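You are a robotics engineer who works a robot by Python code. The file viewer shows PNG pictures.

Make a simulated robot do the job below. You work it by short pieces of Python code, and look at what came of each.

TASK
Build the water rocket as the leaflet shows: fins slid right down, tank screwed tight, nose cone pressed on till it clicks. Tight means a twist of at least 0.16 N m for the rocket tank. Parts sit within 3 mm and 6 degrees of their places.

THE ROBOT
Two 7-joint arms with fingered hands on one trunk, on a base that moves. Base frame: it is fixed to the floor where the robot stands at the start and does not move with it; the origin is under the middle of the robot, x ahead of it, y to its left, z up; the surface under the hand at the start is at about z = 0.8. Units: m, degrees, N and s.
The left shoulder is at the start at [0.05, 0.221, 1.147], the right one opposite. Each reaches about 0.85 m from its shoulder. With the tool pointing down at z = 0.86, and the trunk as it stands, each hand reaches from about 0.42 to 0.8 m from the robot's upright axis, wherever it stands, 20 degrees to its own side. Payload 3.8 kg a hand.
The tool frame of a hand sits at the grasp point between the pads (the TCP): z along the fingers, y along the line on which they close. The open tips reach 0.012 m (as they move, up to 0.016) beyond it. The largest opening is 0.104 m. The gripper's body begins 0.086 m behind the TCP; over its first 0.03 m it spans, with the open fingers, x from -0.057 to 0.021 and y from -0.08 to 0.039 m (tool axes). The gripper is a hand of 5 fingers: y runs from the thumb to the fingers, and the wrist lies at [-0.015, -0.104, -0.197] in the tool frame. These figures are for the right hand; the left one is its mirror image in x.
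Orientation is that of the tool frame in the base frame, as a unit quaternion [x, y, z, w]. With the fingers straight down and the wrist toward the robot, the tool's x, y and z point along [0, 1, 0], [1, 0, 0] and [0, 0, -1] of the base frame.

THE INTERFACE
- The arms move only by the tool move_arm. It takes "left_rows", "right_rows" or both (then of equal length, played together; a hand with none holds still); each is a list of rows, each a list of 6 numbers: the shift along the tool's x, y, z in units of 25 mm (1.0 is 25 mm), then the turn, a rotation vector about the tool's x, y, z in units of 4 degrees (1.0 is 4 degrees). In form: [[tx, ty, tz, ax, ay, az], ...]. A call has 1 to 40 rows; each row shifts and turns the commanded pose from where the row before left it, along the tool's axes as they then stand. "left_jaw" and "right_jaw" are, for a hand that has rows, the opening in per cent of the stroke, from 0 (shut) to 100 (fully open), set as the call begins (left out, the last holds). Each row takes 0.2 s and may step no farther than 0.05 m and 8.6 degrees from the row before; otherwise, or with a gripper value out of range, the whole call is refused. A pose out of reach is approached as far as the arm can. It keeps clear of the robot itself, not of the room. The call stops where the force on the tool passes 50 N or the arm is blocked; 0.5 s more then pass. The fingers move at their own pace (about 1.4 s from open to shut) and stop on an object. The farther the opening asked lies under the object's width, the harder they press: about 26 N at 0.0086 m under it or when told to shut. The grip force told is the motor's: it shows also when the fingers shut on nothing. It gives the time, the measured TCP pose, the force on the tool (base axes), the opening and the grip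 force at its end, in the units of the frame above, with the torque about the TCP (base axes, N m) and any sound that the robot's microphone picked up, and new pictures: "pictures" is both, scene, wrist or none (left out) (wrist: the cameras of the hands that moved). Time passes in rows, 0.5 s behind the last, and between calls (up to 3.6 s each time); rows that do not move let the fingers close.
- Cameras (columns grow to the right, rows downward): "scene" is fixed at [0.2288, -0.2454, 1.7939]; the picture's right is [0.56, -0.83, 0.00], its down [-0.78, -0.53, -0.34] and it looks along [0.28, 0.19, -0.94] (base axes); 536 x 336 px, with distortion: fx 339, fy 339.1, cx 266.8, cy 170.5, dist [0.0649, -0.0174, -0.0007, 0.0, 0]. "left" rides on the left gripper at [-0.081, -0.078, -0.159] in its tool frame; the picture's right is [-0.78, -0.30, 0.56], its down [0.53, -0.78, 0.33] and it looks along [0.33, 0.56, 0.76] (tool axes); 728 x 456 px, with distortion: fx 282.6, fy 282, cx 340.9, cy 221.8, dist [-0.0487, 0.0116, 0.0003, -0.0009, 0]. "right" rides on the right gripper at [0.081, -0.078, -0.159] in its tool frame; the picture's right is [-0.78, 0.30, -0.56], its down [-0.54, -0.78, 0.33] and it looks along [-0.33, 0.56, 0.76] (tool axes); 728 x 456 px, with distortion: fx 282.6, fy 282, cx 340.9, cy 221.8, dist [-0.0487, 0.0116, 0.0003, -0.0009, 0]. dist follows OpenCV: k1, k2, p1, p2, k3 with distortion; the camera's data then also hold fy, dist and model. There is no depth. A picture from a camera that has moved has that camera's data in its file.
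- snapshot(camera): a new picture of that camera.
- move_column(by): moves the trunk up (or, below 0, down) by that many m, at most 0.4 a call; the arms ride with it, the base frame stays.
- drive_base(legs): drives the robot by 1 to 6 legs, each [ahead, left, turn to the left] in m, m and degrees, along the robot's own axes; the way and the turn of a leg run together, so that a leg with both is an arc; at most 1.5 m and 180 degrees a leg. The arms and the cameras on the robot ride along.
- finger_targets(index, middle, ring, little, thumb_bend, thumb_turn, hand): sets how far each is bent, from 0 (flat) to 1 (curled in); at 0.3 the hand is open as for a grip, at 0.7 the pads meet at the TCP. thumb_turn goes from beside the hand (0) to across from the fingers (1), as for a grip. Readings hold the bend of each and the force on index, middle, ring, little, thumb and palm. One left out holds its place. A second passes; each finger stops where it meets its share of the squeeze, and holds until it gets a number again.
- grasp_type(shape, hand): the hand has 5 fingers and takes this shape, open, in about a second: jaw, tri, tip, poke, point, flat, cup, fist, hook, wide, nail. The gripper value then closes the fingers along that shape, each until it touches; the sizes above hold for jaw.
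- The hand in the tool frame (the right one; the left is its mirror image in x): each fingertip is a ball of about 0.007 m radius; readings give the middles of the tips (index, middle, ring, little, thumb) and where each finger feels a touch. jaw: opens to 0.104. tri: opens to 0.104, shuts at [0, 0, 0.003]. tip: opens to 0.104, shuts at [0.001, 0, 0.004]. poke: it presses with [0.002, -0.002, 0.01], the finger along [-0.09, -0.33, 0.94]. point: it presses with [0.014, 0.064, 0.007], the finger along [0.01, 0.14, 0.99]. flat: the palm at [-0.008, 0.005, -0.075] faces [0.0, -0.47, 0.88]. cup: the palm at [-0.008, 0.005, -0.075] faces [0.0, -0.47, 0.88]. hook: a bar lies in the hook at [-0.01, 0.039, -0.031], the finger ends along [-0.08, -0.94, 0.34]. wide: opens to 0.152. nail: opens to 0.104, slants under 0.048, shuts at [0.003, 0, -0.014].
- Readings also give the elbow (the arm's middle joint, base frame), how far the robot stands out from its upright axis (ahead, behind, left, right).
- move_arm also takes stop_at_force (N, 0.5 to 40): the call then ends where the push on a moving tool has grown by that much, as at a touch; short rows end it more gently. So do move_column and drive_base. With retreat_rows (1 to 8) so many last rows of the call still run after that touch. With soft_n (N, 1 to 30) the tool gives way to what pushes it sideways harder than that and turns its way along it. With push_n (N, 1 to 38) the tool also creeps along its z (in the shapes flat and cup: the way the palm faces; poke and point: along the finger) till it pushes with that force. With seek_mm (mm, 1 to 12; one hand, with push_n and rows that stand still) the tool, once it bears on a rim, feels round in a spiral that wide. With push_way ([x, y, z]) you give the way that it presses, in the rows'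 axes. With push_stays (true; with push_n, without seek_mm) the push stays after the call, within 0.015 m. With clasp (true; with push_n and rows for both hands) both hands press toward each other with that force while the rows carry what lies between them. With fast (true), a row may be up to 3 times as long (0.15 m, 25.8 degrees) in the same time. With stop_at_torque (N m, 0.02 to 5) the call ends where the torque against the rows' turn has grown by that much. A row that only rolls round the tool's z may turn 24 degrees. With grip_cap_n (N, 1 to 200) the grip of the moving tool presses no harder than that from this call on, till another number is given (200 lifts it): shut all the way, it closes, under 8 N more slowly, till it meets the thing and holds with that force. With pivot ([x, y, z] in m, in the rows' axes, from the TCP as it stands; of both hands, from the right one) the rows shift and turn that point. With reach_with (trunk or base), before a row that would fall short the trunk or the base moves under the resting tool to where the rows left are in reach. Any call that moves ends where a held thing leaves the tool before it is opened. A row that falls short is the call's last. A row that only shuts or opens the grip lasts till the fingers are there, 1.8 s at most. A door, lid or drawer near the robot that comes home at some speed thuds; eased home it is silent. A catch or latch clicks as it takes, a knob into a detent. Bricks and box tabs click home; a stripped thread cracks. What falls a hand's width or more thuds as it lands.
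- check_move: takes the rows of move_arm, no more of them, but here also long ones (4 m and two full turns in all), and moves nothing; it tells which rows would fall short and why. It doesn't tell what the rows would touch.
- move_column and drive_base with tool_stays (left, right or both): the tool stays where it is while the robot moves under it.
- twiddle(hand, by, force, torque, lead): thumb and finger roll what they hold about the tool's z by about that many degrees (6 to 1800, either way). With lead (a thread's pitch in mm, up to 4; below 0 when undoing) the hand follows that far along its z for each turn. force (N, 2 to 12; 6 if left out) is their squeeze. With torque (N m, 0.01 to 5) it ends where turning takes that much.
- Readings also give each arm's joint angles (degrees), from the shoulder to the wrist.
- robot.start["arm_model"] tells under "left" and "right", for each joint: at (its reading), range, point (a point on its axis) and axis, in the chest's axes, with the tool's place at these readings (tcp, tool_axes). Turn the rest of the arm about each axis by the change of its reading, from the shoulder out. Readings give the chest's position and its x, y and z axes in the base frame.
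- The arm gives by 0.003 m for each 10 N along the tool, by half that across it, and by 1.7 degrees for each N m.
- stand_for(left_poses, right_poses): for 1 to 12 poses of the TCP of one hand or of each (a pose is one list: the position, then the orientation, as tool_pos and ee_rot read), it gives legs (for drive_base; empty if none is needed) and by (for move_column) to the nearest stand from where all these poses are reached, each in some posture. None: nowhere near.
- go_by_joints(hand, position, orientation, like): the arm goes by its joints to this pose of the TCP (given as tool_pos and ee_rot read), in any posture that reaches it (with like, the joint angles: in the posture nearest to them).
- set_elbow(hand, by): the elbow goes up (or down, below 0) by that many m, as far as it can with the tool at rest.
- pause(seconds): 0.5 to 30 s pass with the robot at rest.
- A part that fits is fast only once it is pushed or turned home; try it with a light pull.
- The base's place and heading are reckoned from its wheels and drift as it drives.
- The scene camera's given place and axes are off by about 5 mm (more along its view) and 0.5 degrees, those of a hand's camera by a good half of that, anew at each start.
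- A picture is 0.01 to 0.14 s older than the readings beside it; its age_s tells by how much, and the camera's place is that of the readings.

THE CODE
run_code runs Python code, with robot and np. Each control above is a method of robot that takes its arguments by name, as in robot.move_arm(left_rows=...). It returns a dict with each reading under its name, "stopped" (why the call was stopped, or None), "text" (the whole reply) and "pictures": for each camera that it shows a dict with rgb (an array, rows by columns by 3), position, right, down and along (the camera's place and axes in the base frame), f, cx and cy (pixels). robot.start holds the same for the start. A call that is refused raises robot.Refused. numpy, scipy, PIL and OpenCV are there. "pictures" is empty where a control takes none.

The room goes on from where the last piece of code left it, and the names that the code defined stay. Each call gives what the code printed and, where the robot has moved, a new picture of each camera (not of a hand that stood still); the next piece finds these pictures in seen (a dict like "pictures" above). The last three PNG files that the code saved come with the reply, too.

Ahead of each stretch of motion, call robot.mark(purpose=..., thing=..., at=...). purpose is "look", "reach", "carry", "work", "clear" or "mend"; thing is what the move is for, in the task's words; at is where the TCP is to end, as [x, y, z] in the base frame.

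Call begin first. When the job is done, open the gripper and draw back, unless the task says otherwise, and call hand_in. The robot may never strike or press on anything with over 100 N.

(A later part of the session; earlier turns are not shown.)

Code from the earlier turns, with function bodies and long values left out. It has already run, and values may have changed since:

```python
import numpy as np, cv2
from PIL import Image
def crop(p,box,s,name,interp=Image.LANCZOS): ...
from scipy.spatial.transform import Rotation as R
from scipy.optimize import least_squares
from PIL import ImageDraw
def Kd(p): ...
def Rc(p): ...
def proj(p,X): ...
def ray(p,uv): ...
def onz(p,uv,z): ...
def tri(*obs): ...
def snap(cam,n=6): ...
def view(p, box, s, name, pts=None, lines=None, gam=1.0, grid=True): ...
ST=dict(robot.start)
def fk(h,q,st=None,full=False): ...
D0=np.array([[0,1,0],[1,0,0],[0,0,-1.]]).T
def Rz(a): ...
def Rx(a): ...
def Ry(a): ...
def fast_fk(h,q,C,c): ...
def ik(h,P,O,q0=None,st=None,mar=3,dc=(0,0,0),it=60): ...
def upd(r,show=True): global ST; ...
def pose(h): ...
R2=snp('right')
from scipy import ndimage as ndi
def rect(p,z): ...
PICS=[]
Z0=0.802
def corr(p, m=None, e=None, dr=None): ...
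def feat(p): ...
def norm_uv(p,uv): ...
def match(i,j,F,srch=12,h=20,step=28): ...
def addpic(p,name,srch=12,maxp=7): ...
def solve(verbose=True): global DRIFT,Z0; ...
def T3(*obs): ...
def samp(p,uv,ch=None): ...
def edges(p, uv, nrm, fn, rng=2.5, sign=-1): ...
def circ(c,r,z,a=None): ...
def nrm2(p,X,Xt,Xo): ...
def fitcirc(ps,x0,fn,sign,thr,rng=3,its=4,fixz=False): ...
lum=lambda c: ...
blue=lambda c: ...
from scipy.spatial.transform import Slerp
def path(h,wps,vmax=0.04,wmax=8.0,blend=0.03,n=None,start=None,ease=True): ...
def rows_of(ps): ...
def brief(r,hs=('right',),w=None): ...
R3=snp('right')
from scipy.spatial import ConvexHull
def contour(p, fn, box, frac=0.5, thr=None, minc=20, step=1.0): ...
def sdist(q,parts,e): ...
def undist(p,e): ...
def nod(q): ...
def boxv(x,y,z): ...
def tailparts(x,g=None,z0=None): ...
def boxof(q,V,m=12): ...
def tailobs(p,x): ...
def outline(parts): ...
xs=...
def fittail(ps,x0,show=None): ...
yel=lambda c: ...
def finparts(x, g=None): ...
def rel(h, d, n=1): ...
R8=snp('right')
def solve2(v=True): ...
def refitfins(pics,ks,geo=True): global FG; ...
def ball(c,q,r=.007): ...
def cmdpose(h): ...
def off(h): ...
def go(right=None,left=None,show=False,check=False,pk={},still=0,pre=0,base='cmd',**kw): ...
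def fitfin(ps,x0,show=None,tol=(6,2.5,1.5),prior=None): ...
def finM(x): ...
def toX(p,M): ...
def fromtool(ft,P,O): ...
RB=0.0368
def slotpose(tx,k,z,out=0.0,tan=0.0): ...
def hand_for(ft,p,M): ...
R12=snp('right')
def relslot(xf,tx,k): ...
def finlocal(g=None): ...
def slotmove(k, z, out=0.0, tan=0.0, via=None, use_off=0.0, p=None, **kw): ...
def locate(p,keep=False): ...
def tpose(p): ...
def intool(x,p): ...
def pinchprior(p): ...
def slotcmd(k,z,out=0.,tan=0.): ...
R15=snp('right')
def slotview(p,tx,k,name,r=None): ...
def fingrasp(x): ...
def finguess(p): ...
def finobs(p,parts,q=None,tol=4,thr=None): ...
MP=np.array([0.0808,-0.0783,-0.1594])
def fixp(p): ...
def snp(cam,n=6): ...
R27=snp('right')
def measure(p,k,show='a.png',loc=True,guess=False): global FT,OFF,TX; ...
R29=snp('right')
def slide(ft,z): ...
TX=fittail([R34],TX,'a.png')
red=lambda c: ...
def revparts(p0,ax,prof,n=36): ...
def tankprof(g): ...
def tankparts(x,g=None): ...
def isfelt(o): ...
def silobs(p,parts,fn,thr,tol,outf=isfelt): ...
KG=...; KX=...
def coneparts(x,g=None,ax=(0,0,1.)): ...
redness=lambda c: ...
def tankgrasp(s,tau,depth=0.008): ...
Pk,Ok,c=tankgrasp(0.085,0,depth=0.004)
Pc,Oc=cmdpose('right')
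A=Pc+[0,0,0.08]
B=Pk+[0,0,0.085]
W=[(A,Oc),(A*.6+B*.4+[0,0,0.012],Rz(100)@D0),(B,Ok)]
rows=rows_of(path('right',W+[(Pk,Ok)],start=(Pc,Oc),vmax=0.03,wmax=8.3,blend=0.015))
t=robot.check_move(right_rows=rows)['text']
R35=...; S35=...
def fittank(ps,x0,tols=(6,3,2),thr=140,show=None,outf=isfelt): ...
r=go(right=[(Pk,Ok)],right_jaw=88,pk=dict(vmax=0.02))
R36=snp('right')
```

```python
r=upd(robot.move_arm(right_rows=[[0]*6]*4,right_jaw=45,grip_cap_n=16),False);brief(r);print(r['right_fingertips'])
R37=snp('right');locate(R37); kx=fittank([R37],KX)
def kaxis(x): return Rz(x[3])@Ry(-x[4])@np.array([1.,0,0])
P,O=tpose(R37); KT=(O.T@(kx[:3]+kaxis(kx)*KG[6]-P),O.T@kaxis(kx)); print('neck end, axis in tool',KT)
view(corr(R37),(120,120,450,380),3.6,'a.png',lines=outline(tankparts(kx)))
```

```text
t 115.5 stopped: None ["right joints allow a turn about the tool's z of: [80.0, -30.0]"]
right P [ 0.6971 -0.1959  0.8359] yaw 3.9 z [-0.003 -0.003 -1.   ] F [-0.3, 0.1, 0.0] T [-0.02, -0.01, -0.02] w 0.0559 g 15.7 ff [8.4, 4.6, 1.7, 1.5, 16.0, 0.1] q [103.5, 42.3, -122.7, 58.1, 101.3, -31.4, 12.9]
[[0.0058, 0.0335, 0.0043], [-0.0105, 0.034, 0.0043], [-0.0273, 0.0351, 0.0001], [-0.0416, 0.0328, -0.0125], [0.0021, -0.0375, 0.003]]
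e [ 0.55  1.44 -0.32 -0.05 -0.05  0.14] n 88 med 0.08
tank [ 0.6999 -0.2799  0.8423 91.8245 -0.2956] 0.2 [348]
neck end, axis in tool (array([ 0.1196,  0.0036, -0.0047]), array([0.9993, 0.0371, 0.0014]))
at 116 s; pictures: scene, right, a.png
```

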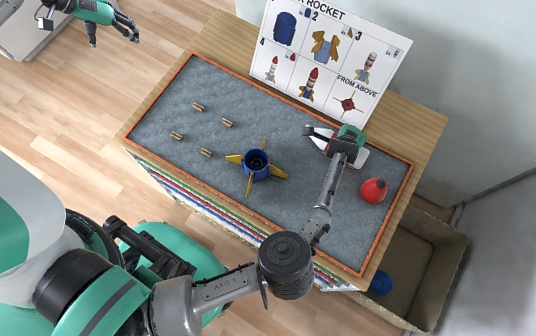

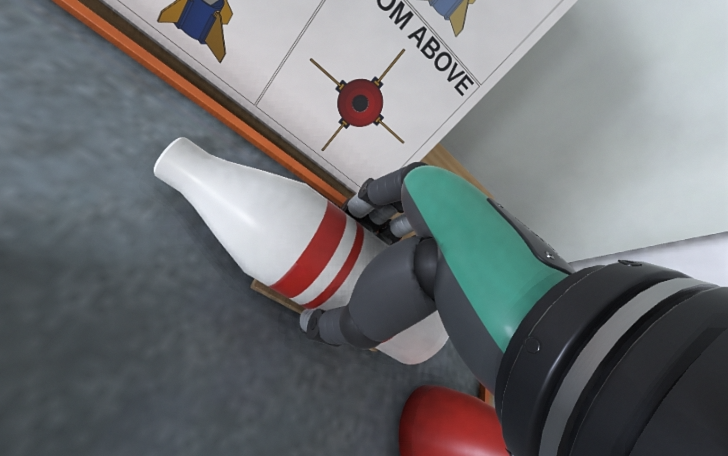

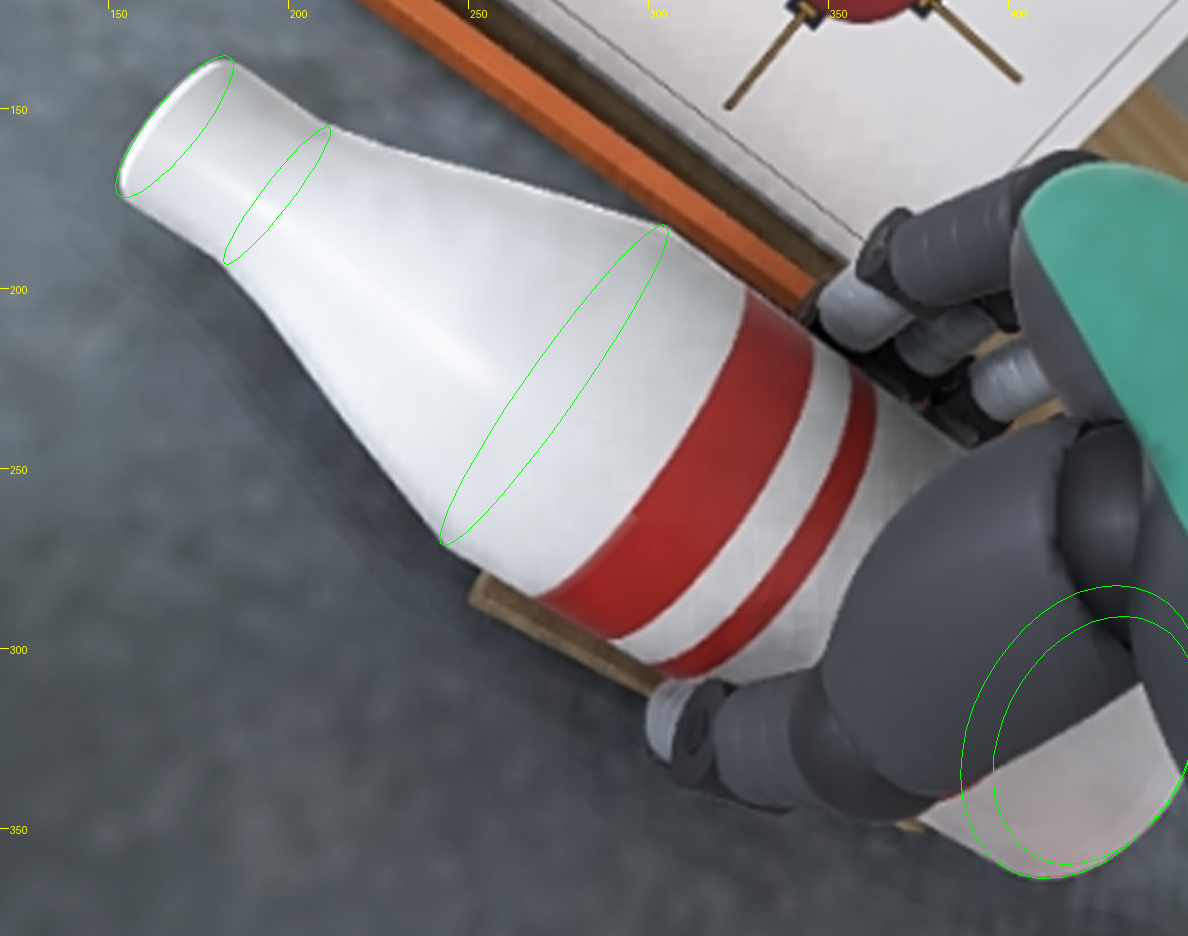

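```python
def tankhand(h,zneck,c=None,kt=None):
    kt=kt or KT; c=TX[:2] if c is None else c
    O=Rz(h)@np.array([[0,0,-1],[0,1,0],[1,0,0.]]).T   # x down, y left, z ahead
    Q=R.align_vectors([[0,0,-1.]],[O@kt[1]])[0].as_matrix(); O=Q@O
    return np.r_[c,zneck]-O@kt[0],O
TX=np.array([0.5052,-0.0221,16.5])
def leftfin(tx,back=0.0,tilt=40):
    a=tx[2]+90; O=Rz(a-90)@Rx(-tilt)@D0; p=np.r_[tx[:2],Z0+.0075]+Rz(a)@np.array([RB+0.036,0,0.030])
    return p-O[:,2]*back,O
Pl,Ol=leftfin(TX);print(Pl,Ol[:,2])
Pc,Oc=cmdpose('right'); Pe,Oe=tankhand(70,0.91)
sl=Slerp([0,1],R.from_matrix([Oc,Oe])); Om=lambda t:sl(t).as_matrix()
A=Pc+[-0.005,0,0.06]
WR=[(A,Oc),(np.array([0.64,-0.17,1.02]),Om(.35)),(Pe+[0.02,-0.03,0.025],Om(.85)),(Pe,Oe)]
WL=[(leftfin(TX,0.07)[0]+[0,0,0.015],Ol),(Pl,Ol)]
q=np.array(ST['right_joint angles'])
for P,O in path('right',WR,start=(Pc,Oc),vmax=0.03,blend=0.02)[::2]:
    q,e=ik('right',P,O,q); print(P.round(3),'neck',(P+O@KT[0]).round(3),'base',(P+O@(KT[0]-KT[1]*.205)).round(3),'cam',(P+O@MP).round(3),q.round(),round(e))
go(right=WR,left=WL,pk=dict(vmax=0.03,blend=0.02),check=True)
go(right=WR+[tankhand(70,0.86),tankhand(30,0.858),tankhand(-10,0.857)],pk=dict(vmax=0.04,wmax=8.5,blend=0.005),check=True)
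```

```text
[0.4845 0.0477 0.846 ] [ 0.1826 -0.6163 -0.766 ]
[ 0.697 -0.196  0.838] neck [ 0.692 -0.076  0.843] base [ 0.699 -0.281  0.842] cam [ 0.613 -0.121  0.997] [ 103.   43. -122.   58.  102.  -31.   11.] 0
[ 0.693 -0.196  0.882] neck [ 0.688 -0.076  0.887] base [ 0.696 -0.281  0.887] cam [ 0.61  -0.121  1.042] [ 109.   45. -123.   62.  101.  -36.   13.] 0
[ 0.681 -0.19   0.923] neck [ 0.659 -0.073  0.923] base [ 0.695 -0.275  0.931] cam [ 0.565 -0.127  1.066] [ 115.   54. -123.   75.   95.  -30.   10.] 0
[ 0.667 -0.183  0.957] neck [ 0.623 -0.072  0.947] base [ 0.694 -0.263  0.971] cam [ 0.515 -0.142  1.072] [ 117.   63. -121.   86.   96.  -22.   -4.] 0
[ 0.653 -0.176  0.991] neck [ 0.591 -0.076  0.967] base [ 0.691 -0.249  1.014] cam [ 0.476 -0.164  1.073] [ 112.   72. -111.   91.  114.  -17.  -37.] 0
[ 0.637 -0.166  1.02 ] neck [ 0.564 -0.08   0.98 ] base [ 0.683 -0.23   1.054] cam [ 0.448 -0.188  1.066] [ 96.  77. -92.  94. 143. -20. -80.] 0
[ 0.615 -0.143  1.028] neck [ 0.536 -0.074  0.97 ] base [ 0.665 -0.196  1.073] cam [ 0.429 -0.2    1.038] [  68.   78.  -63.   96.  161.  -27. -111.] 0
[ 0.593 -0.119  1.034] neck [ 0.515 -0.067  0.96 ] base [ 0.642 -0.161  1.091] cam [ 0.423 -0.212  1.012] [  41.   73.  -33.   95.  161.  -39. -126.] 0
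[ 0.571 -0.095  1.041] neck [ 0.501 -0.061  0.95 ] base [ 0.615 -0.126  1.108] cam [ 0.429 -0.22   0.991] [  37.   68.  -27.   93.  161.  -52. -138.] 0
[ 0.549 -0.072  1.048] neck [ 0.493 -0.052  0.944] base [ 0.584 -0.092  1.123] cam [ 0.446 -0.222  0.978] [  38.   63.  -26.   90.  159.  -64. -148.] 0
[ 0.527 -0.048  1.053] neck [ 0.49  -0.041  0.939] base [ 0.55  -0.061  1.134] cam [ 0.47  -0.216  0.972] [  43.   58.  -27.   87.  155.  -77. -156.] 0
[ 0.514 -0.028  1.039] neck [ 0.499 -0.03   0.92 ] base [ 0.522 -0.035  1.124] cam [ 0.506 -0.206  0.957] [  48.   52.  -30.   81.  150.  -89. -166.] 0
[ 0.506 -0.017  1.03 ] neck [ 0.505 -0.022  0.91 ] base [ 0.505 -0.022  1.115] cam [ 0.528 -0.195  0.952] [  48.   45.  -25.   78.  142.  -98. -169.] 0
24 every row is in reach
left fingertips at the last pose, as now bent (base frame): [[0.542, 0.058, 0.848], [0.539, 0.07, 0.837], [0.535, 0.085, 0.829], [0.526, 0.107, 0.834], [0.428, 0.03, 0.846]]
right fingertips at the last pose, as now bent (base frame): [[0.476, -0.001, 1.022], [0.476, -0.001, 1.039], [0.473, -0.004, 1.056], [0.47, -0.016, 1.07], [0.543, -0.026, 1.03]]
33 every row is in reach
right fingertips at the last pose, as now bent (base frame): [[0.52, 0.011, 0.969], [0.52, 0.012, 0.986], [0.516, 0.014, 1.003], [0.503, 0.015, 1.017], [0.506, -0.059, 0.977]]
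at 116 s; pictures: scene
```

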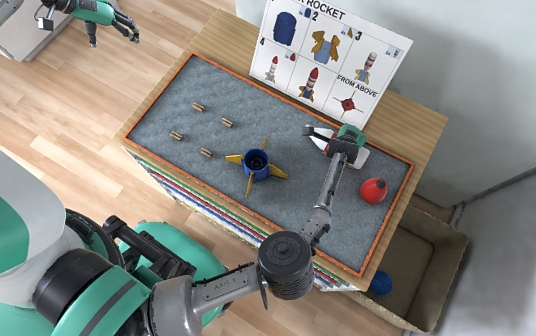

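```python
robot.mark(purpose='reach',thing='rocket tail (to steady it by a fin)',at=list(Pl))
r=upd(robot.grasp_type(shape='tri',hand='left'),False)
robot.mark(purpose='carry',thing='rocket tank',at=list(Pe))
r=go(right=WR,left=WL,left_jaw=32,pk=dict(vmax=0.03,blend=0.02),still=2)
R38=snp('right');L38=snp('left');S38=snp('scene'); print(r['right_fingertips'])
```

```text
t 122.2 stopped: None ["left joints allow a turn about the tool's z of: [360.0, -110.0]", "right joints allow a turn about the tool's z of: [200.0, -20.0]"]
right P [ 0.5064 -0.0153  1.0289] yaw 160.0 z [ 0.342  0.94  -0.005] F [-0.1, 0.4, -0.5] T [0.03, -0.02, -0.02] w 0.0552 g 16.0 ff [7.5, 4.6, 1.7, 1.5, 14.7, 0.0] q [44.2, 37.1, -14.4, 77.8, 133.0, -102.6, -163.7] err_mm [ 0.3  2.  -0.7] deg [-0.1  0.3  0. ]
left P [0.4856 0.0486 0.8456] yaw 16.2 z [ 0.179 -0.614 -0.769] F [-0.6, -0.3, -0.1] T [-0.02, -0.01, -0.01] w 0.0336 g 0.1 ff [0.0, 0.1, 0.0, 0.0, 0.1, 0.0] q [44.1, 21.0, -65.2, 111.0, 3.9, -68.9, 104.1] err_mm [ 1.1  0.9 -0.4] deg [ 0.3  0.  -0.3]
[[0.0051, 0.0344, 0.0044], [-0.0105, 0.034, 0.0043], [-0.0275, 0.0356, 0.0002], [-0.041, 0.0329, -0.012], [-0.0003, -0.0376, 0.003]]
at 122 s; pictures: scene, right, left
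```

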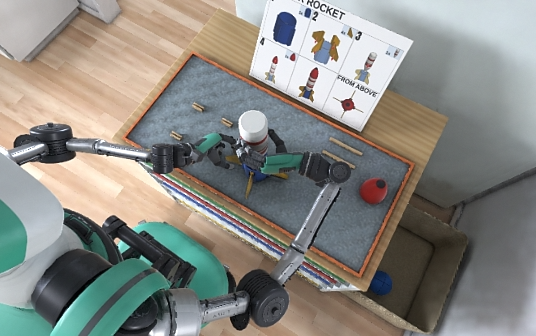

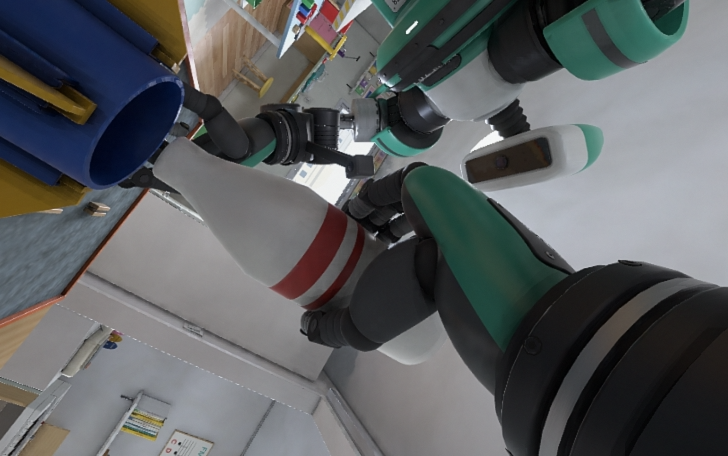

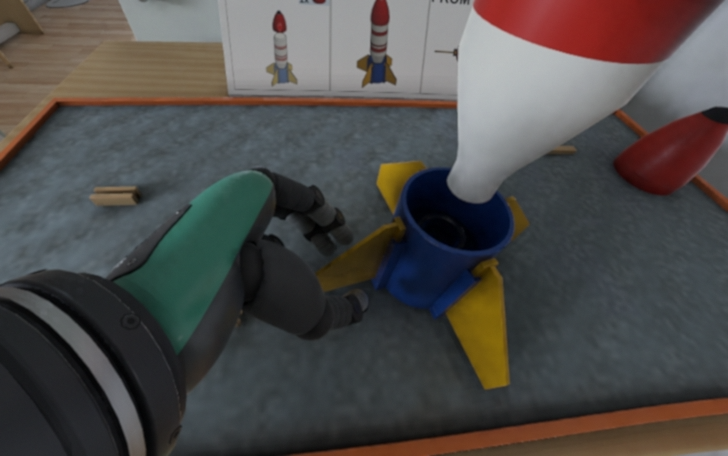

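```python
def silsamples(q,parts,step=2.0):
    qn=nod(q); U=[];N=[]; Hs=[ConvexHull(proj(qn,V)) for V in parts]
    for i,H in enumerate(Hs):
        v=H.points[H.vertices]; v2=np.roll(v,-1,0); L=np.linalg.norm(v2-v,axis=1); T=np.r_[0,np.cumsum(L)]; t=np.arange(0,T[-1],step); k=np.searchsorted(T,t,'right')-1
        u=v[k]+(v2-v)[k]*((t-T[k])/L[k])[:,None]; d=(v2-v)[k]/L[k][:,None]; n=np.c_[d[:,1],-d[:,0]]
        ok=np.ones(len(u),bool)
        for j,G in enumerate(Hs):
            if j!=i: ok&=(u@G.equations[:,:2].T+G.equations[:,2]).max(1)>0.3
        U.append(u[ok]);N.append(n[ok])
    U=np.concatenate(U);N=np.concatenate(N)
    nv=np.c_[(U-[q['cx'],q['cy']])/[q['f'],q['fy']],np.ones(len(U))]; k=np.hypot(nv[:,0],nv[:,1])<1.6
    uv=proj(q,q['position']+nv[k]@Rc(q)); N=N[k]; h,w=q['rgb'].shape[:2]; k=(uv[:,0]>6)&(uv[:,0]<w-7)&(uv[:,1]>6)&(uv[:,1]<h-7)
    return uv[k],N[k]
def gedges(p,uv,nrm,rng,inside=None,thr=4):
    s=np.arange(-rng-2.5,rng+2.51,.1); U=uv[:,None,:]+s[None,:,None]*nrm[:,None,:]
    if 'spl' not in p: p['spl']=[ndi.spline_filter(p['f32'][...,k]) for k in range(3)]
    c=np.stack([ndi.map_coordinates(p['spl'][k],[U[...,1],U[...,0]],order=3,prefilter=False,mode='nearest') for k in range(3)],-1)
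    g=np.linalg.norm(np.gradient(ndi.gaussian_filter1d(c,4,axis=1,mode='nearest'),axis=1),axis=2)*10
    k=g[:,25:-25].argmax(1)+25; i=np.arange(len(k)); ok=(k>26)&(k<len(s)-27)&(g[i,k]>thr)
    if inside is not None: ok&=inside(c[i,k-24])
    return (uv+s[k][:,None]*nrm)[ok]
def gobs(p,parts,rng,inside=None,q=None,thr=4):
    q=q or corr(p); uv,n=silsamples(q,parts); e=gedges(p,uv,n,rng,inside,thr); return (undist(p,e) if len(e) else e),e
def up_tank(y): # y: neck end xyz, lean x, lean y (deg)
    ax=Ry(y[3])@Rx(-y[4])@np.array([0,0,1.]); return revparts(y[:3]+ax*KG[6],-ax,tankprof(KG),n=48)
iswhite=lambda c:((c.min(-1)>60)&(np.ptp(c,axis=-1)<25))|(c[...,0]>1.8*c[...,1])
isblue=lambda c:c[...,2]>1.5*c[...,0]+8
locate(L38)
def joint(Rp,Lp,y0,tx0,rngs=(7,4,2,1.5),Sp=None,show=True):
    y=np.array(y0,float);tx=np.array(tx0,float);e=Rp.get('e',np.zeros(6)).copy()
    for rg in rngs:
        qR=corr(Rp,e=e);qL=corr(Lp)
        oRk=gobs(Rp,up_tank(y),rg,iswhite,qR);oLk=gobs(Lp,up_tank(y),rg,iswhite)
        oRt=gobs(Rp,tailparts(tx),rg,isblue,qR,thr=8);oLt=gobs(Lp,tailparts(tx),rg,isblue,thr=6)
        oS=gobs(Sp,up_tank(y),min(rg,2.5),iswhite,thr=25) if Sp else None
        def f(z):
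            q=nod(corr(Rp,e=z[8:14])); k=up_tank(z[:5]);t=tailparts(z[5:8]); ql=nod(qL)
            o=[sdist(q,k,oRk[0]),sdist(ql,k,oLk[0]),sdist(q,t,oRt[0]),sdist(ql,t,oLt[0]),np.repeat(z[8:14]/[1,1,1,.2,.2,.2]*.3,4)]
            if Sp and len(oS[0]): o.append(sdist(nod(corr(Sp)),k,oS[0]))
            return np.concatenate(o)
        s=least_squares(f,np.r_[y,tx,e],loss='cauchy',f_scale=.4 if rg<3 else 1,x_scale=[.001]*3+[1,1]+[.001,.001,1]+[1]*3+[.2]*3,max_nfev=15)
        y,tx,e=s.x[:5],s.x[5:8],s.x[8:]
    Rp['e']=e
    print('neck',y,'tail',tx,'e',e.round(2),'med',np.median(abs(s.fun)).round(2),[len(o[0]) for o in (oRk,oLk,oRt,oLt)],'neck-axis mm',((y[:2]-tx[:2])*1000).round(2))
    if show:
        for p,nm,oo in ((Rp,'a.png',(oRk,oRt)),(Lp,'b.png',(oLk,oLt))):
            q=corr(p); parts=up_tank(y)+tailparts(tx); bx=np.array(boxof(q,parts[1:],10)); bx=np.clip(bx,0,[728,456,728,456]); sc=1150/max(bx[2]-bx[0],bx[3]-bx[1])
            view(q,bx,sc,nm,gam=.65,lines=outline(parts)+[circ(tx,.017,.863),circ(tx,.0138,.863)])
            im=Image.open(nm);d=ImageDraw.Draw(im)
            for o in oo:
                for u in o[1]: x_,y_=(u-bx[:2])*sc; d.ellipse([x_-1,y_-1,x_+1,y_+1],fill=(255,0,255))
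            im.save(nm)
    return y,tx
P,O=tpose(R38); y0=np.r_[P+O@KT[0],0,0]
KY,TX=joint(R38,L38,y0,TX,Sp=S38)
```

```text
e [ 1.6  -0.41 -0.18  0.17 -0.06 -0.05] n 255 med 0.09

Python died in this piece (out of memory, or a crash in a library). The names are as they were before it; the robot is as its last call left it.
at 122 s; pictures: none, as the robot has not moved
```

```python
def silsamples(q,parts,step=2.0):
    qn=nod(q); U=[];N=[]; Hs=[ConvexHull(proj(qn,V)) for V in parts]
    for i,H in enumerate(Hs):
        v=H.points[H.vertices]; v2=np.roll(v,-1,0); L=np.linalg.norm(v2-v,axis=1); T=np.r_[0,np.cumsum(L)]
        assert T[-1]<20000,('hull too big',i,T[-1])
        t=np.arange(0,T[-1],step); k=np.searchsorted(T,t,'right')-1
        u=v[k]+(v2-v)[k]*((t-T[k])/L[k])[:,None]; d=(v2-v)[k]/L[k][:,None]; n=np.c_[d[:,1],-d[:,0]]
        ok=np.ones(len(u),bool)
        for j,G in enumerate(Hs):
            if j!=i: ok&=(u@G.equations[:,:2].T+G.equations[:,2]).max(1)>0.3
        U.append(u[ok]);N.append(n[ok])
    U=np.concatenate(U);N=np.concatenate(N)
    nv=np.c_[(U-[q['cx'],q['cy']])/[q['f'],q['fy']],np.ones(len(U))]; k=np.hypot(nv[:,0],nv[:,1])<1.6
    uv=proj(q,q['position']+nv[k]@Rc(q)); N=N[k]; h,w=q['rgb'].shape[:2]; k=(uv[:,0]>6)&(uv[:,0]<w-7)&(uv[:,1]>6)&(uv[:,1]<h-7)
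    return uv[k],N[k]
def gedges(p,uv,nrm,rng,inside=None,thr=4):
    s=np.arange(-rng-2.5,rng+2.51,.1); U=uv[:,None,:]+s[None,:,None]*nrm[:,None,:]
    if 'spl' not in p: p['spl']=[ndi.spline_filter(p['f32'][...,k]) for k in range(3)]
    c=np.stack([ndi.map_coordinates(p['spl'][k],[U[...,1],U[...,0]],order=3,prefilter=False,mode='nearest') for k in range(3)],-1)
    g=np.linalg.norm(np.gradient(ndi.gaussian_filter1d(c,4,axis=1,mode='nearest'),axis=1),axis=2)*10
    k=g[:,25:-25].argmax(1)+25; i=np.arange(len(k)); ok=(k>26)&(k<len(s)-27)&(g[i,k]>thr)
    if inside is not None: ok&=inside(c[i,k-24])
    return (uv+s[k][:,None]*nrm)[ok]
def gobs(p,parts,rng,inside=None,q=None,thr=4):
    q=q or corr(p); uv,n=silsamples(q,parts); e=gedges(p,uv,n,rng,inside,thr); return (undist(p,e) if len(e) else e),e
def up_tank(y,cut=None):
    ax=Ry(y[3])@Rx(-y[4])@np.array([0,0,1.]); pr=tankprof(KG)
    if cut is not None: pr=[(cut,KG[2])]+pr[2:]
    return revparts(y[:3]+ax*KG[6],-ax,pr,n=48)
iswhite=lambda c:((c.min(-1)>60)&(np.ptp(c,axis=-1)<25))|(c[...,0]>1.8*c[...,1])
isblue=lambda c:c[...,2]>1.5*c[...,0]+8
if 'e' not in L38: locate(L38)
def joint(Rp,Lp,y0,tx0,rngs=(7,4,2,1.5),Sp=None,show=True):
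    y=np.array(y0,float);tx=np.array(tx0,float);e=Rp.get('e',np.zeros(6)).copy()
    cut=max(0.01,y[2]+KG[6]-1.012)
    for rg in rngs:
        qR=corr(Rp,e=e);qL=corr(Lp)
        oRk=gobs(Rp,up_tank(y),rg,iswhite,qR);oLk=gobs(Lp,up_tank(y,cut),rg,iswhite)
        oRt=gobs(Rp,tailparts(tx),rg,isblue,qR,thr=8);oLt=gobs(Lp,tailparts(tx),rg,isblue,thr=6)
        oS=gobs(Sp,up_tank(y),min(rg,2.5),iswhite,thr=25) if Sp else None
        def f(z):
            q=nod(corr(Rp,e=z[8:14])); k=up_tank(z[:5]);t=tailparts(z[5:8]); ql=nod(qL)
            o=[sdist(q,k,oRk[0]),sdist(ql,up_tank(z[:5],cut),oLk[0]),sdist(q,t,oRt[0]),sdist(ql,t,oLt[0]),np.repeat(z[8:14]/[1,1,1,.2,.2,.2]*.3,4)]
            if Sp and len(oS[0]): o.append(sdist(nod(corr(Sp)),k,oS[0]))
            return np.concatenate(o)
        s=least_squares(f,np.r_[y,tx,e],loss='cauchy',f_scale=.4 if rg<3 else 1,x_scale=[.001]*3+[1,1]+[.001,.001,1]+[1]*3+[.2]*3,max_nfev=15)
        y,tx,e=s.x[:5],s.x[5:8],s.x[8:]
    Rp['e']=e
    print('neck',y,'tail',tx,'e',e.round(2),'med',np.median(abs(s.fun)).round(2),[len(o[0]) for o in (oRk,oLk,oRt,oLt)],'neck-axis mm',((y[:2]-tx[:2])*1000).round(2))
    if show:
        for p,nm,oo in ((Rp,'a.png',(oRk,oRt)),(Lp,'b.png',(oLk,oLt))):
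            q=corr(p); parts=up_tank(y,cut)+tailparts(tx); bx=np.array(boxof(q,parts[1:],10)); bx=np.clip(bx,0,[728,456,728,456]); sc=1150/max(bx[2]-bx[0],bx[3]-bx[1])
            view(q,bx,sc,nm,gam=.65,lines=outline(parts[1:])+[circ(tx,.017,.863),circ(tx,.0138,.863)])
            im=Image.open(nm);d=ImageDraw.Draw(im)
            for o in oo:
                for u in o[1]: x_,y_=(u-bx[:2])*sc; d.ellipse([x_-1,y_-1,x_+1,y_+1],fill=(255,0,255))
            im.save(nm)
    return y,tx
P,O=tpose(R38); y0=np.r_[P+O@KT[0],0,0]
qL=corr(L38); print([((V-qL['position'])@qL['along']).min() for V in up_tank(y0,y0[2]+KG[6]-1.012)],len(PICS))
KY,TX=joint(R38,L38,y0,TX,Sp=S38)
```

```text
e [ 1.6  -0.41 -0.18  0.17 -0.06 -0.05] n 255 med 0.09
[np.float64(0.061573920536515295), np.float64(0.08901272778503205), np.float64(0.1416666534433316)] 18
neck [ 0.5057 -0.0231  0.9104  0.1379  0.8619] tail [ 0.5049 -0.0225 16.2152] e [-0.11  0.74  0.66  0.19 -0.1   0.  ] med 0.23 [188, 257, 137, 114] neck-axis mm [ 0.81 -0.52]
at 122 s; pictures: a.png, b.png
```

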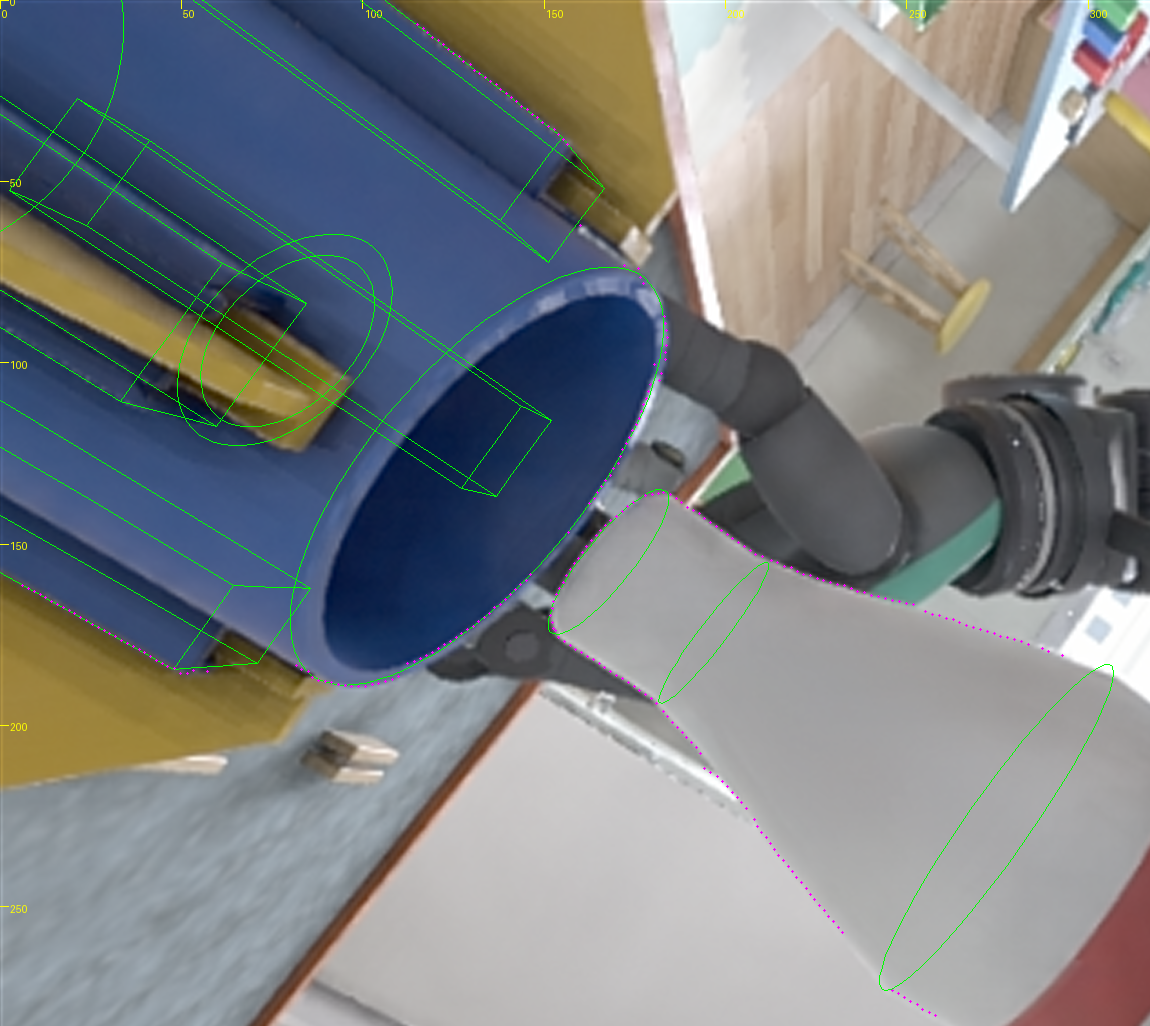

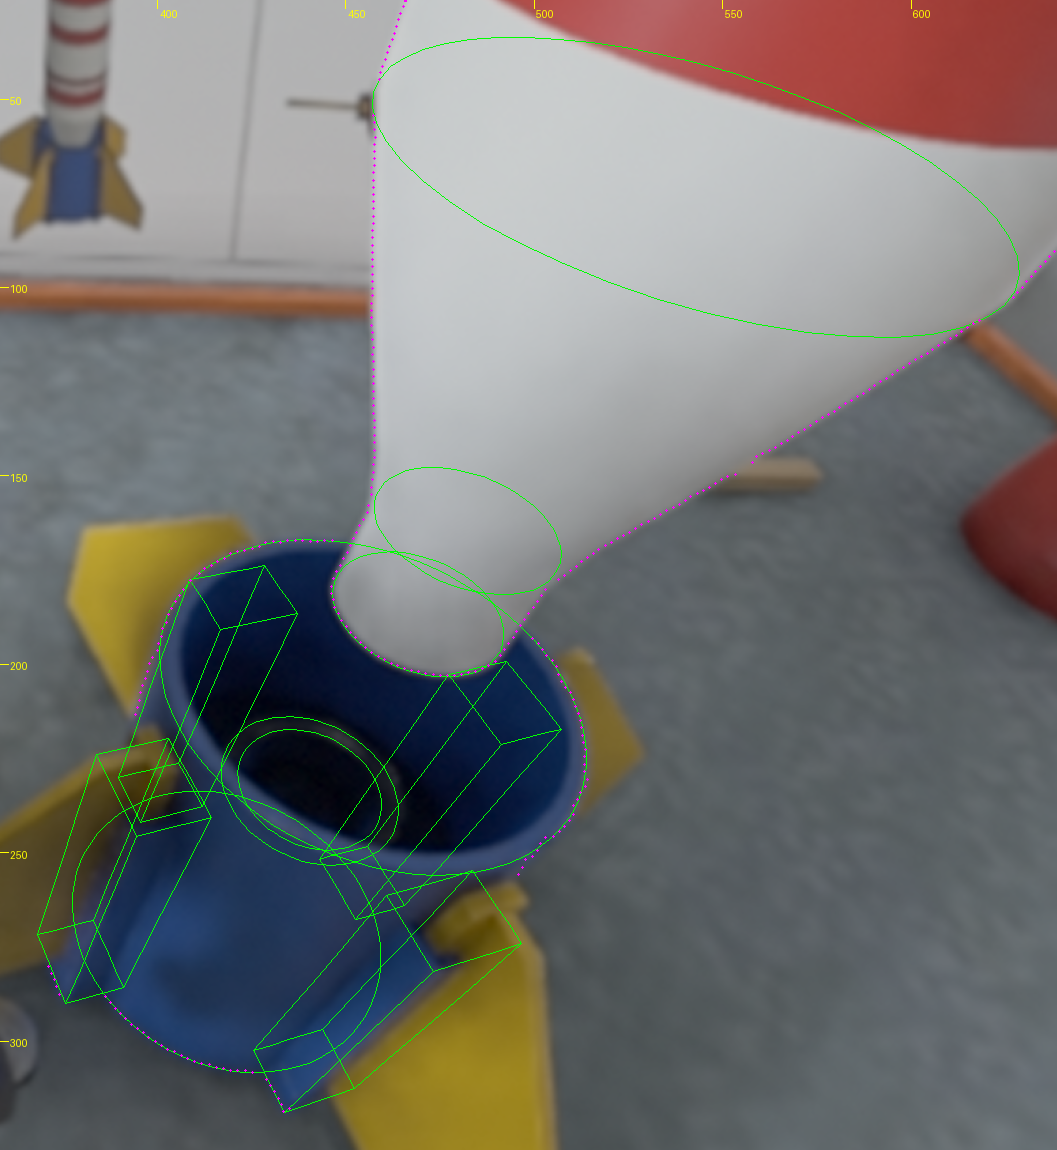

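```python
obs=[]
for p,tx0 in ((R3,xs[1]),(R12,[.5078,-.027,17.3]),(R15,[.5073,-.0266,18]),(R27,[.504,-.0226,14.4]),(R29,[.504,-.0222,14]),(R8,[.5078,-.027,17.4])):
    obs.append((p,fittail([p],tx0)))
for r0,sg in ((.0172,-1),(.0142,1)):
    x=np.array([r0,.864]);a=np.arange(0,360,5.)
    for it in range(3):
        oo=[]
        for p,tx in obs:
            q=corr(p);u,n=nrm2(q,circ(tx,x[0],x[1],a),circ(tx,x[0],x[1],a+.5),circ(tx,x[0]+.001,x[1],a)); e,g=edges(p,u,n,red,2,sg);k=g>3;oo.append((q,tx,a[k],e[k],n[k]))
        s=least_squares(lambda y:np.concatenate([((proj(q,circ(tx,y[0],y[1],aa))-e)*n).sum(1) for q,tx,aa,e,n in oo]),x,loss='cauchy',f_scale=.3,x_scale=.001);x=s.x
    print(x,np.median(abs(s.fun)))
P,O=tpose(R38); KT=(O.T@(KY[:3]-P),O.T@(Ry(KY[3])@Rx(-KY[4])@np.array([0,0,-1.]))); print(KT)
Pc,Oc=cmdpose('right'); OFF=(P-Pc,O@Oc.T); print(OFF[0]*1000,np.degrees(R.from_matrix(OFF[1]).as_rotvec()))
def tcmd(h,z):
    P,O=tankhand(h,z); O2=OFF[1].T@O; return P-OFF[0]*.7,O2
robot.mark(purpose='carry',thing='rocket tank',at=list(tcmd(70,0.86)[0]))
r=go(right=[tcmd(70,0.89),tcmd(70,0.868)],pk=dict(vmax=0.008,blend=0.004),still=1)
R39=snp('right');L39=snp('left'); locate(L39); R39['e']=R38['e'].copy()
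P,O=tpose(R39); KY,TX=joint(R39,L39,np.r_[P+O@KT[0],0,0],TX,rngs=(4,2,1.5))
```

```text
tail [ 0.5429 -0.2421 43.0041] med 0.14 406
tail [ 0.5078 -0.0271 17.3616] med 0.1 279
tail [ 0.5073 -0.0266 18.0935] med 0.12 369
tail [ 0.504  -0.0226 14.4064] med 0.1 298
tail [ 0.5041 -0.0222 13.8683] med 0.13 309
tail [ 0.5078 -0.0273 17.4563] med 0.13 269
[0.017  0.8646] 0.1999748299787616
[0.0141 0.8623] 0.3983155162908584
(array([ 0.1192,  0.002 , -0.0074]), array([ 0.9994,  0.0315, -0.0136]))
[-0.1341  1.9957  0.2507] [ 0.1705  0.0472 -0.0347]
t 123.9 stopped: None ["right joints allow a turn about the tool's z of: [200.0, -10.0]"]
right P [ 0.5057 -0.0171  0.9856] yaw 160.0 z [0.342 0.94  0.009] F [0.0, -1.1, 0.5] T [-0.01, -0.03, -0.04] w 0.0553 g 15.7 ff [7.2, 4.9, 1.9, 1.2, 14.7, 0.0] q [41.0, 35.5, -14.3, 74.2, 130.8, -104.5, -169.8] err_mm [ 0.3  0.8 -1.5] deg [-0.1  0.1 -0. ]
e [ 1.6  -0.39 -0.18  0.17 -0.07 -0.05] n 234 med 0.09
neck [ 0.5046 -0.024   0.8669  0.2464 -0.0432] tail [ 0.5048 -0.0226 12.8345] e [ 0.12  0.28 -0.11  0.06 -0.   -0.  ] med 0.22 [125, 131, 223, 92] neck-axis mm [-0.24 -1.41]
at 124 s; pictures: scene, right, a.png, b.png
```

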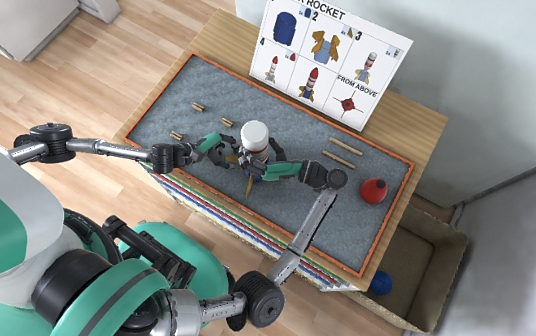

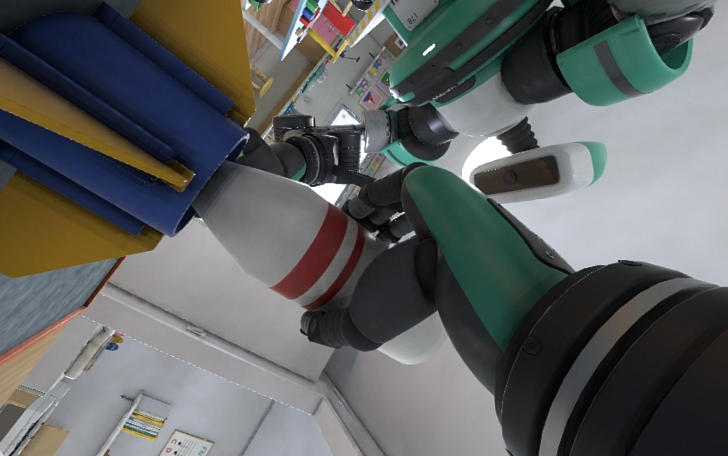

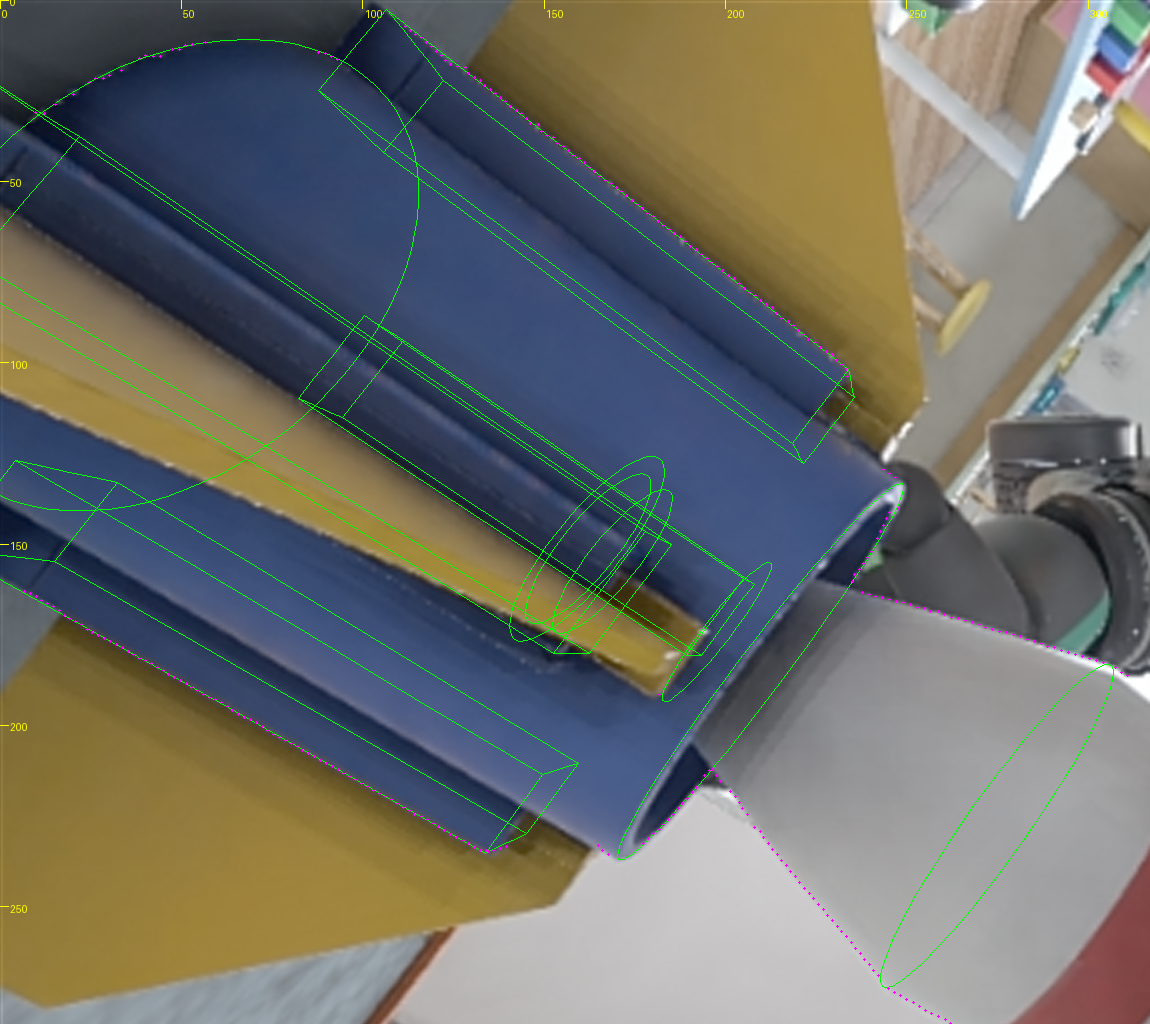

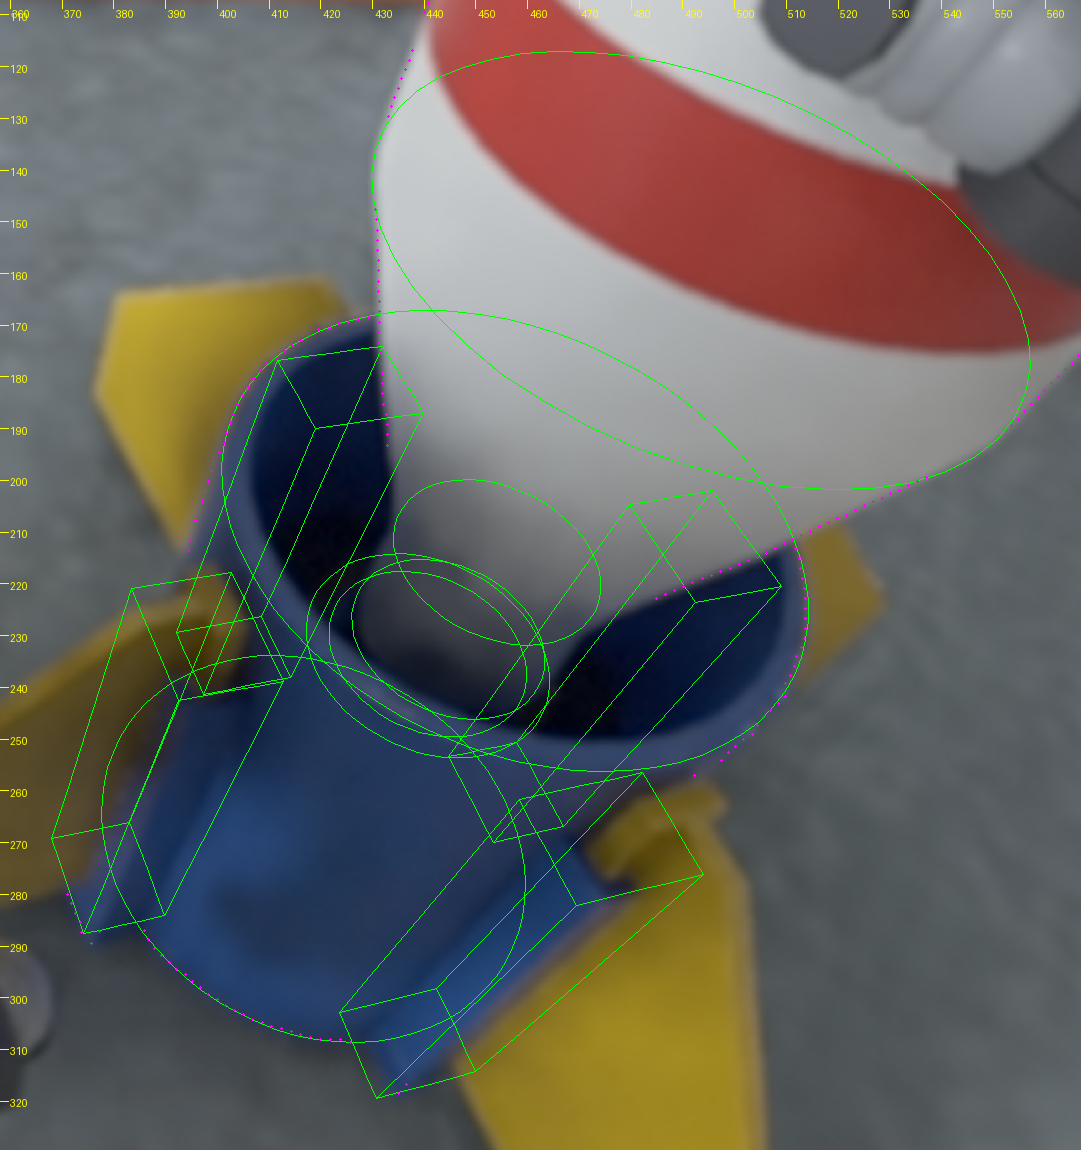

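```python
TX[2]=16.3
Pc,Oc=cmdpose('right')
def about(P,O,c,ang,dz=0):
    c=np.r_[c[:2],0]; return c+Rz(ang)@(P-c)+[0,0,dz],Rz(ang)@O
P1=Pc+[0.0002,0.0012,0]
r=go(right=[(P1+[0,0,-0.0005],Oc),about(P1,Oc,TX,-1.5,-0.015)],pk=dict(vmax=0.002,blend=0),stop_at_force=3.5)
R40=snp('right');L40=snp('left'); L40['e']=L39['e'].copy(); R40['e']=R39['e'].copy()
P,O=tpose(R40); KY,tx=joint(R40,L40,np.r_[P+O@KT[0],0,0],TX,rngs=(4,2,1.5))
```

```text
t 126.0 stopped: stopped in row 8 (right hand): the force on the tool changed by as much as was asked; the commanded pose now lies on the row's line, as far along as the tool got ["right joints allow a turn about the tool's z of: [200.0, -10.0]", "stopped in row 8 (right hand): the force on the tool changed by as much as was asked; the commanded pose now lies on the row's line, as far along as the tool got"]
right P [ 0.5047 -0.0162  0.9794] yaw 158.9 z [0.36  0.933 0.011] F [-0.3, 0.6, 2.0] T [0.02, 0.03, 0.04] w 0.0552 g 16.1 ff [7.3, 4.8, 2.1, 1.5, 15.1, 0.0] q [39.7, 35.3, -13.9, 74.7, 130.2, -103.5, -170.4] err_mm [-1.   0.7  7.1] deg [0.  0.4 0.4]
neck [ 0.5046 -0.0218  0.8601  0.1671 -0.281 ] tail [ 0.5052 -0.0224 16.2121] e [ 0.97  0.43 -0.09  0.23  0.02  0.  ] med 0.22 [113, 120, 250, 86] neck-axis mm [-0.62  0.64]
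at 126 s; pictures: scene, right, a.png, b.png
```

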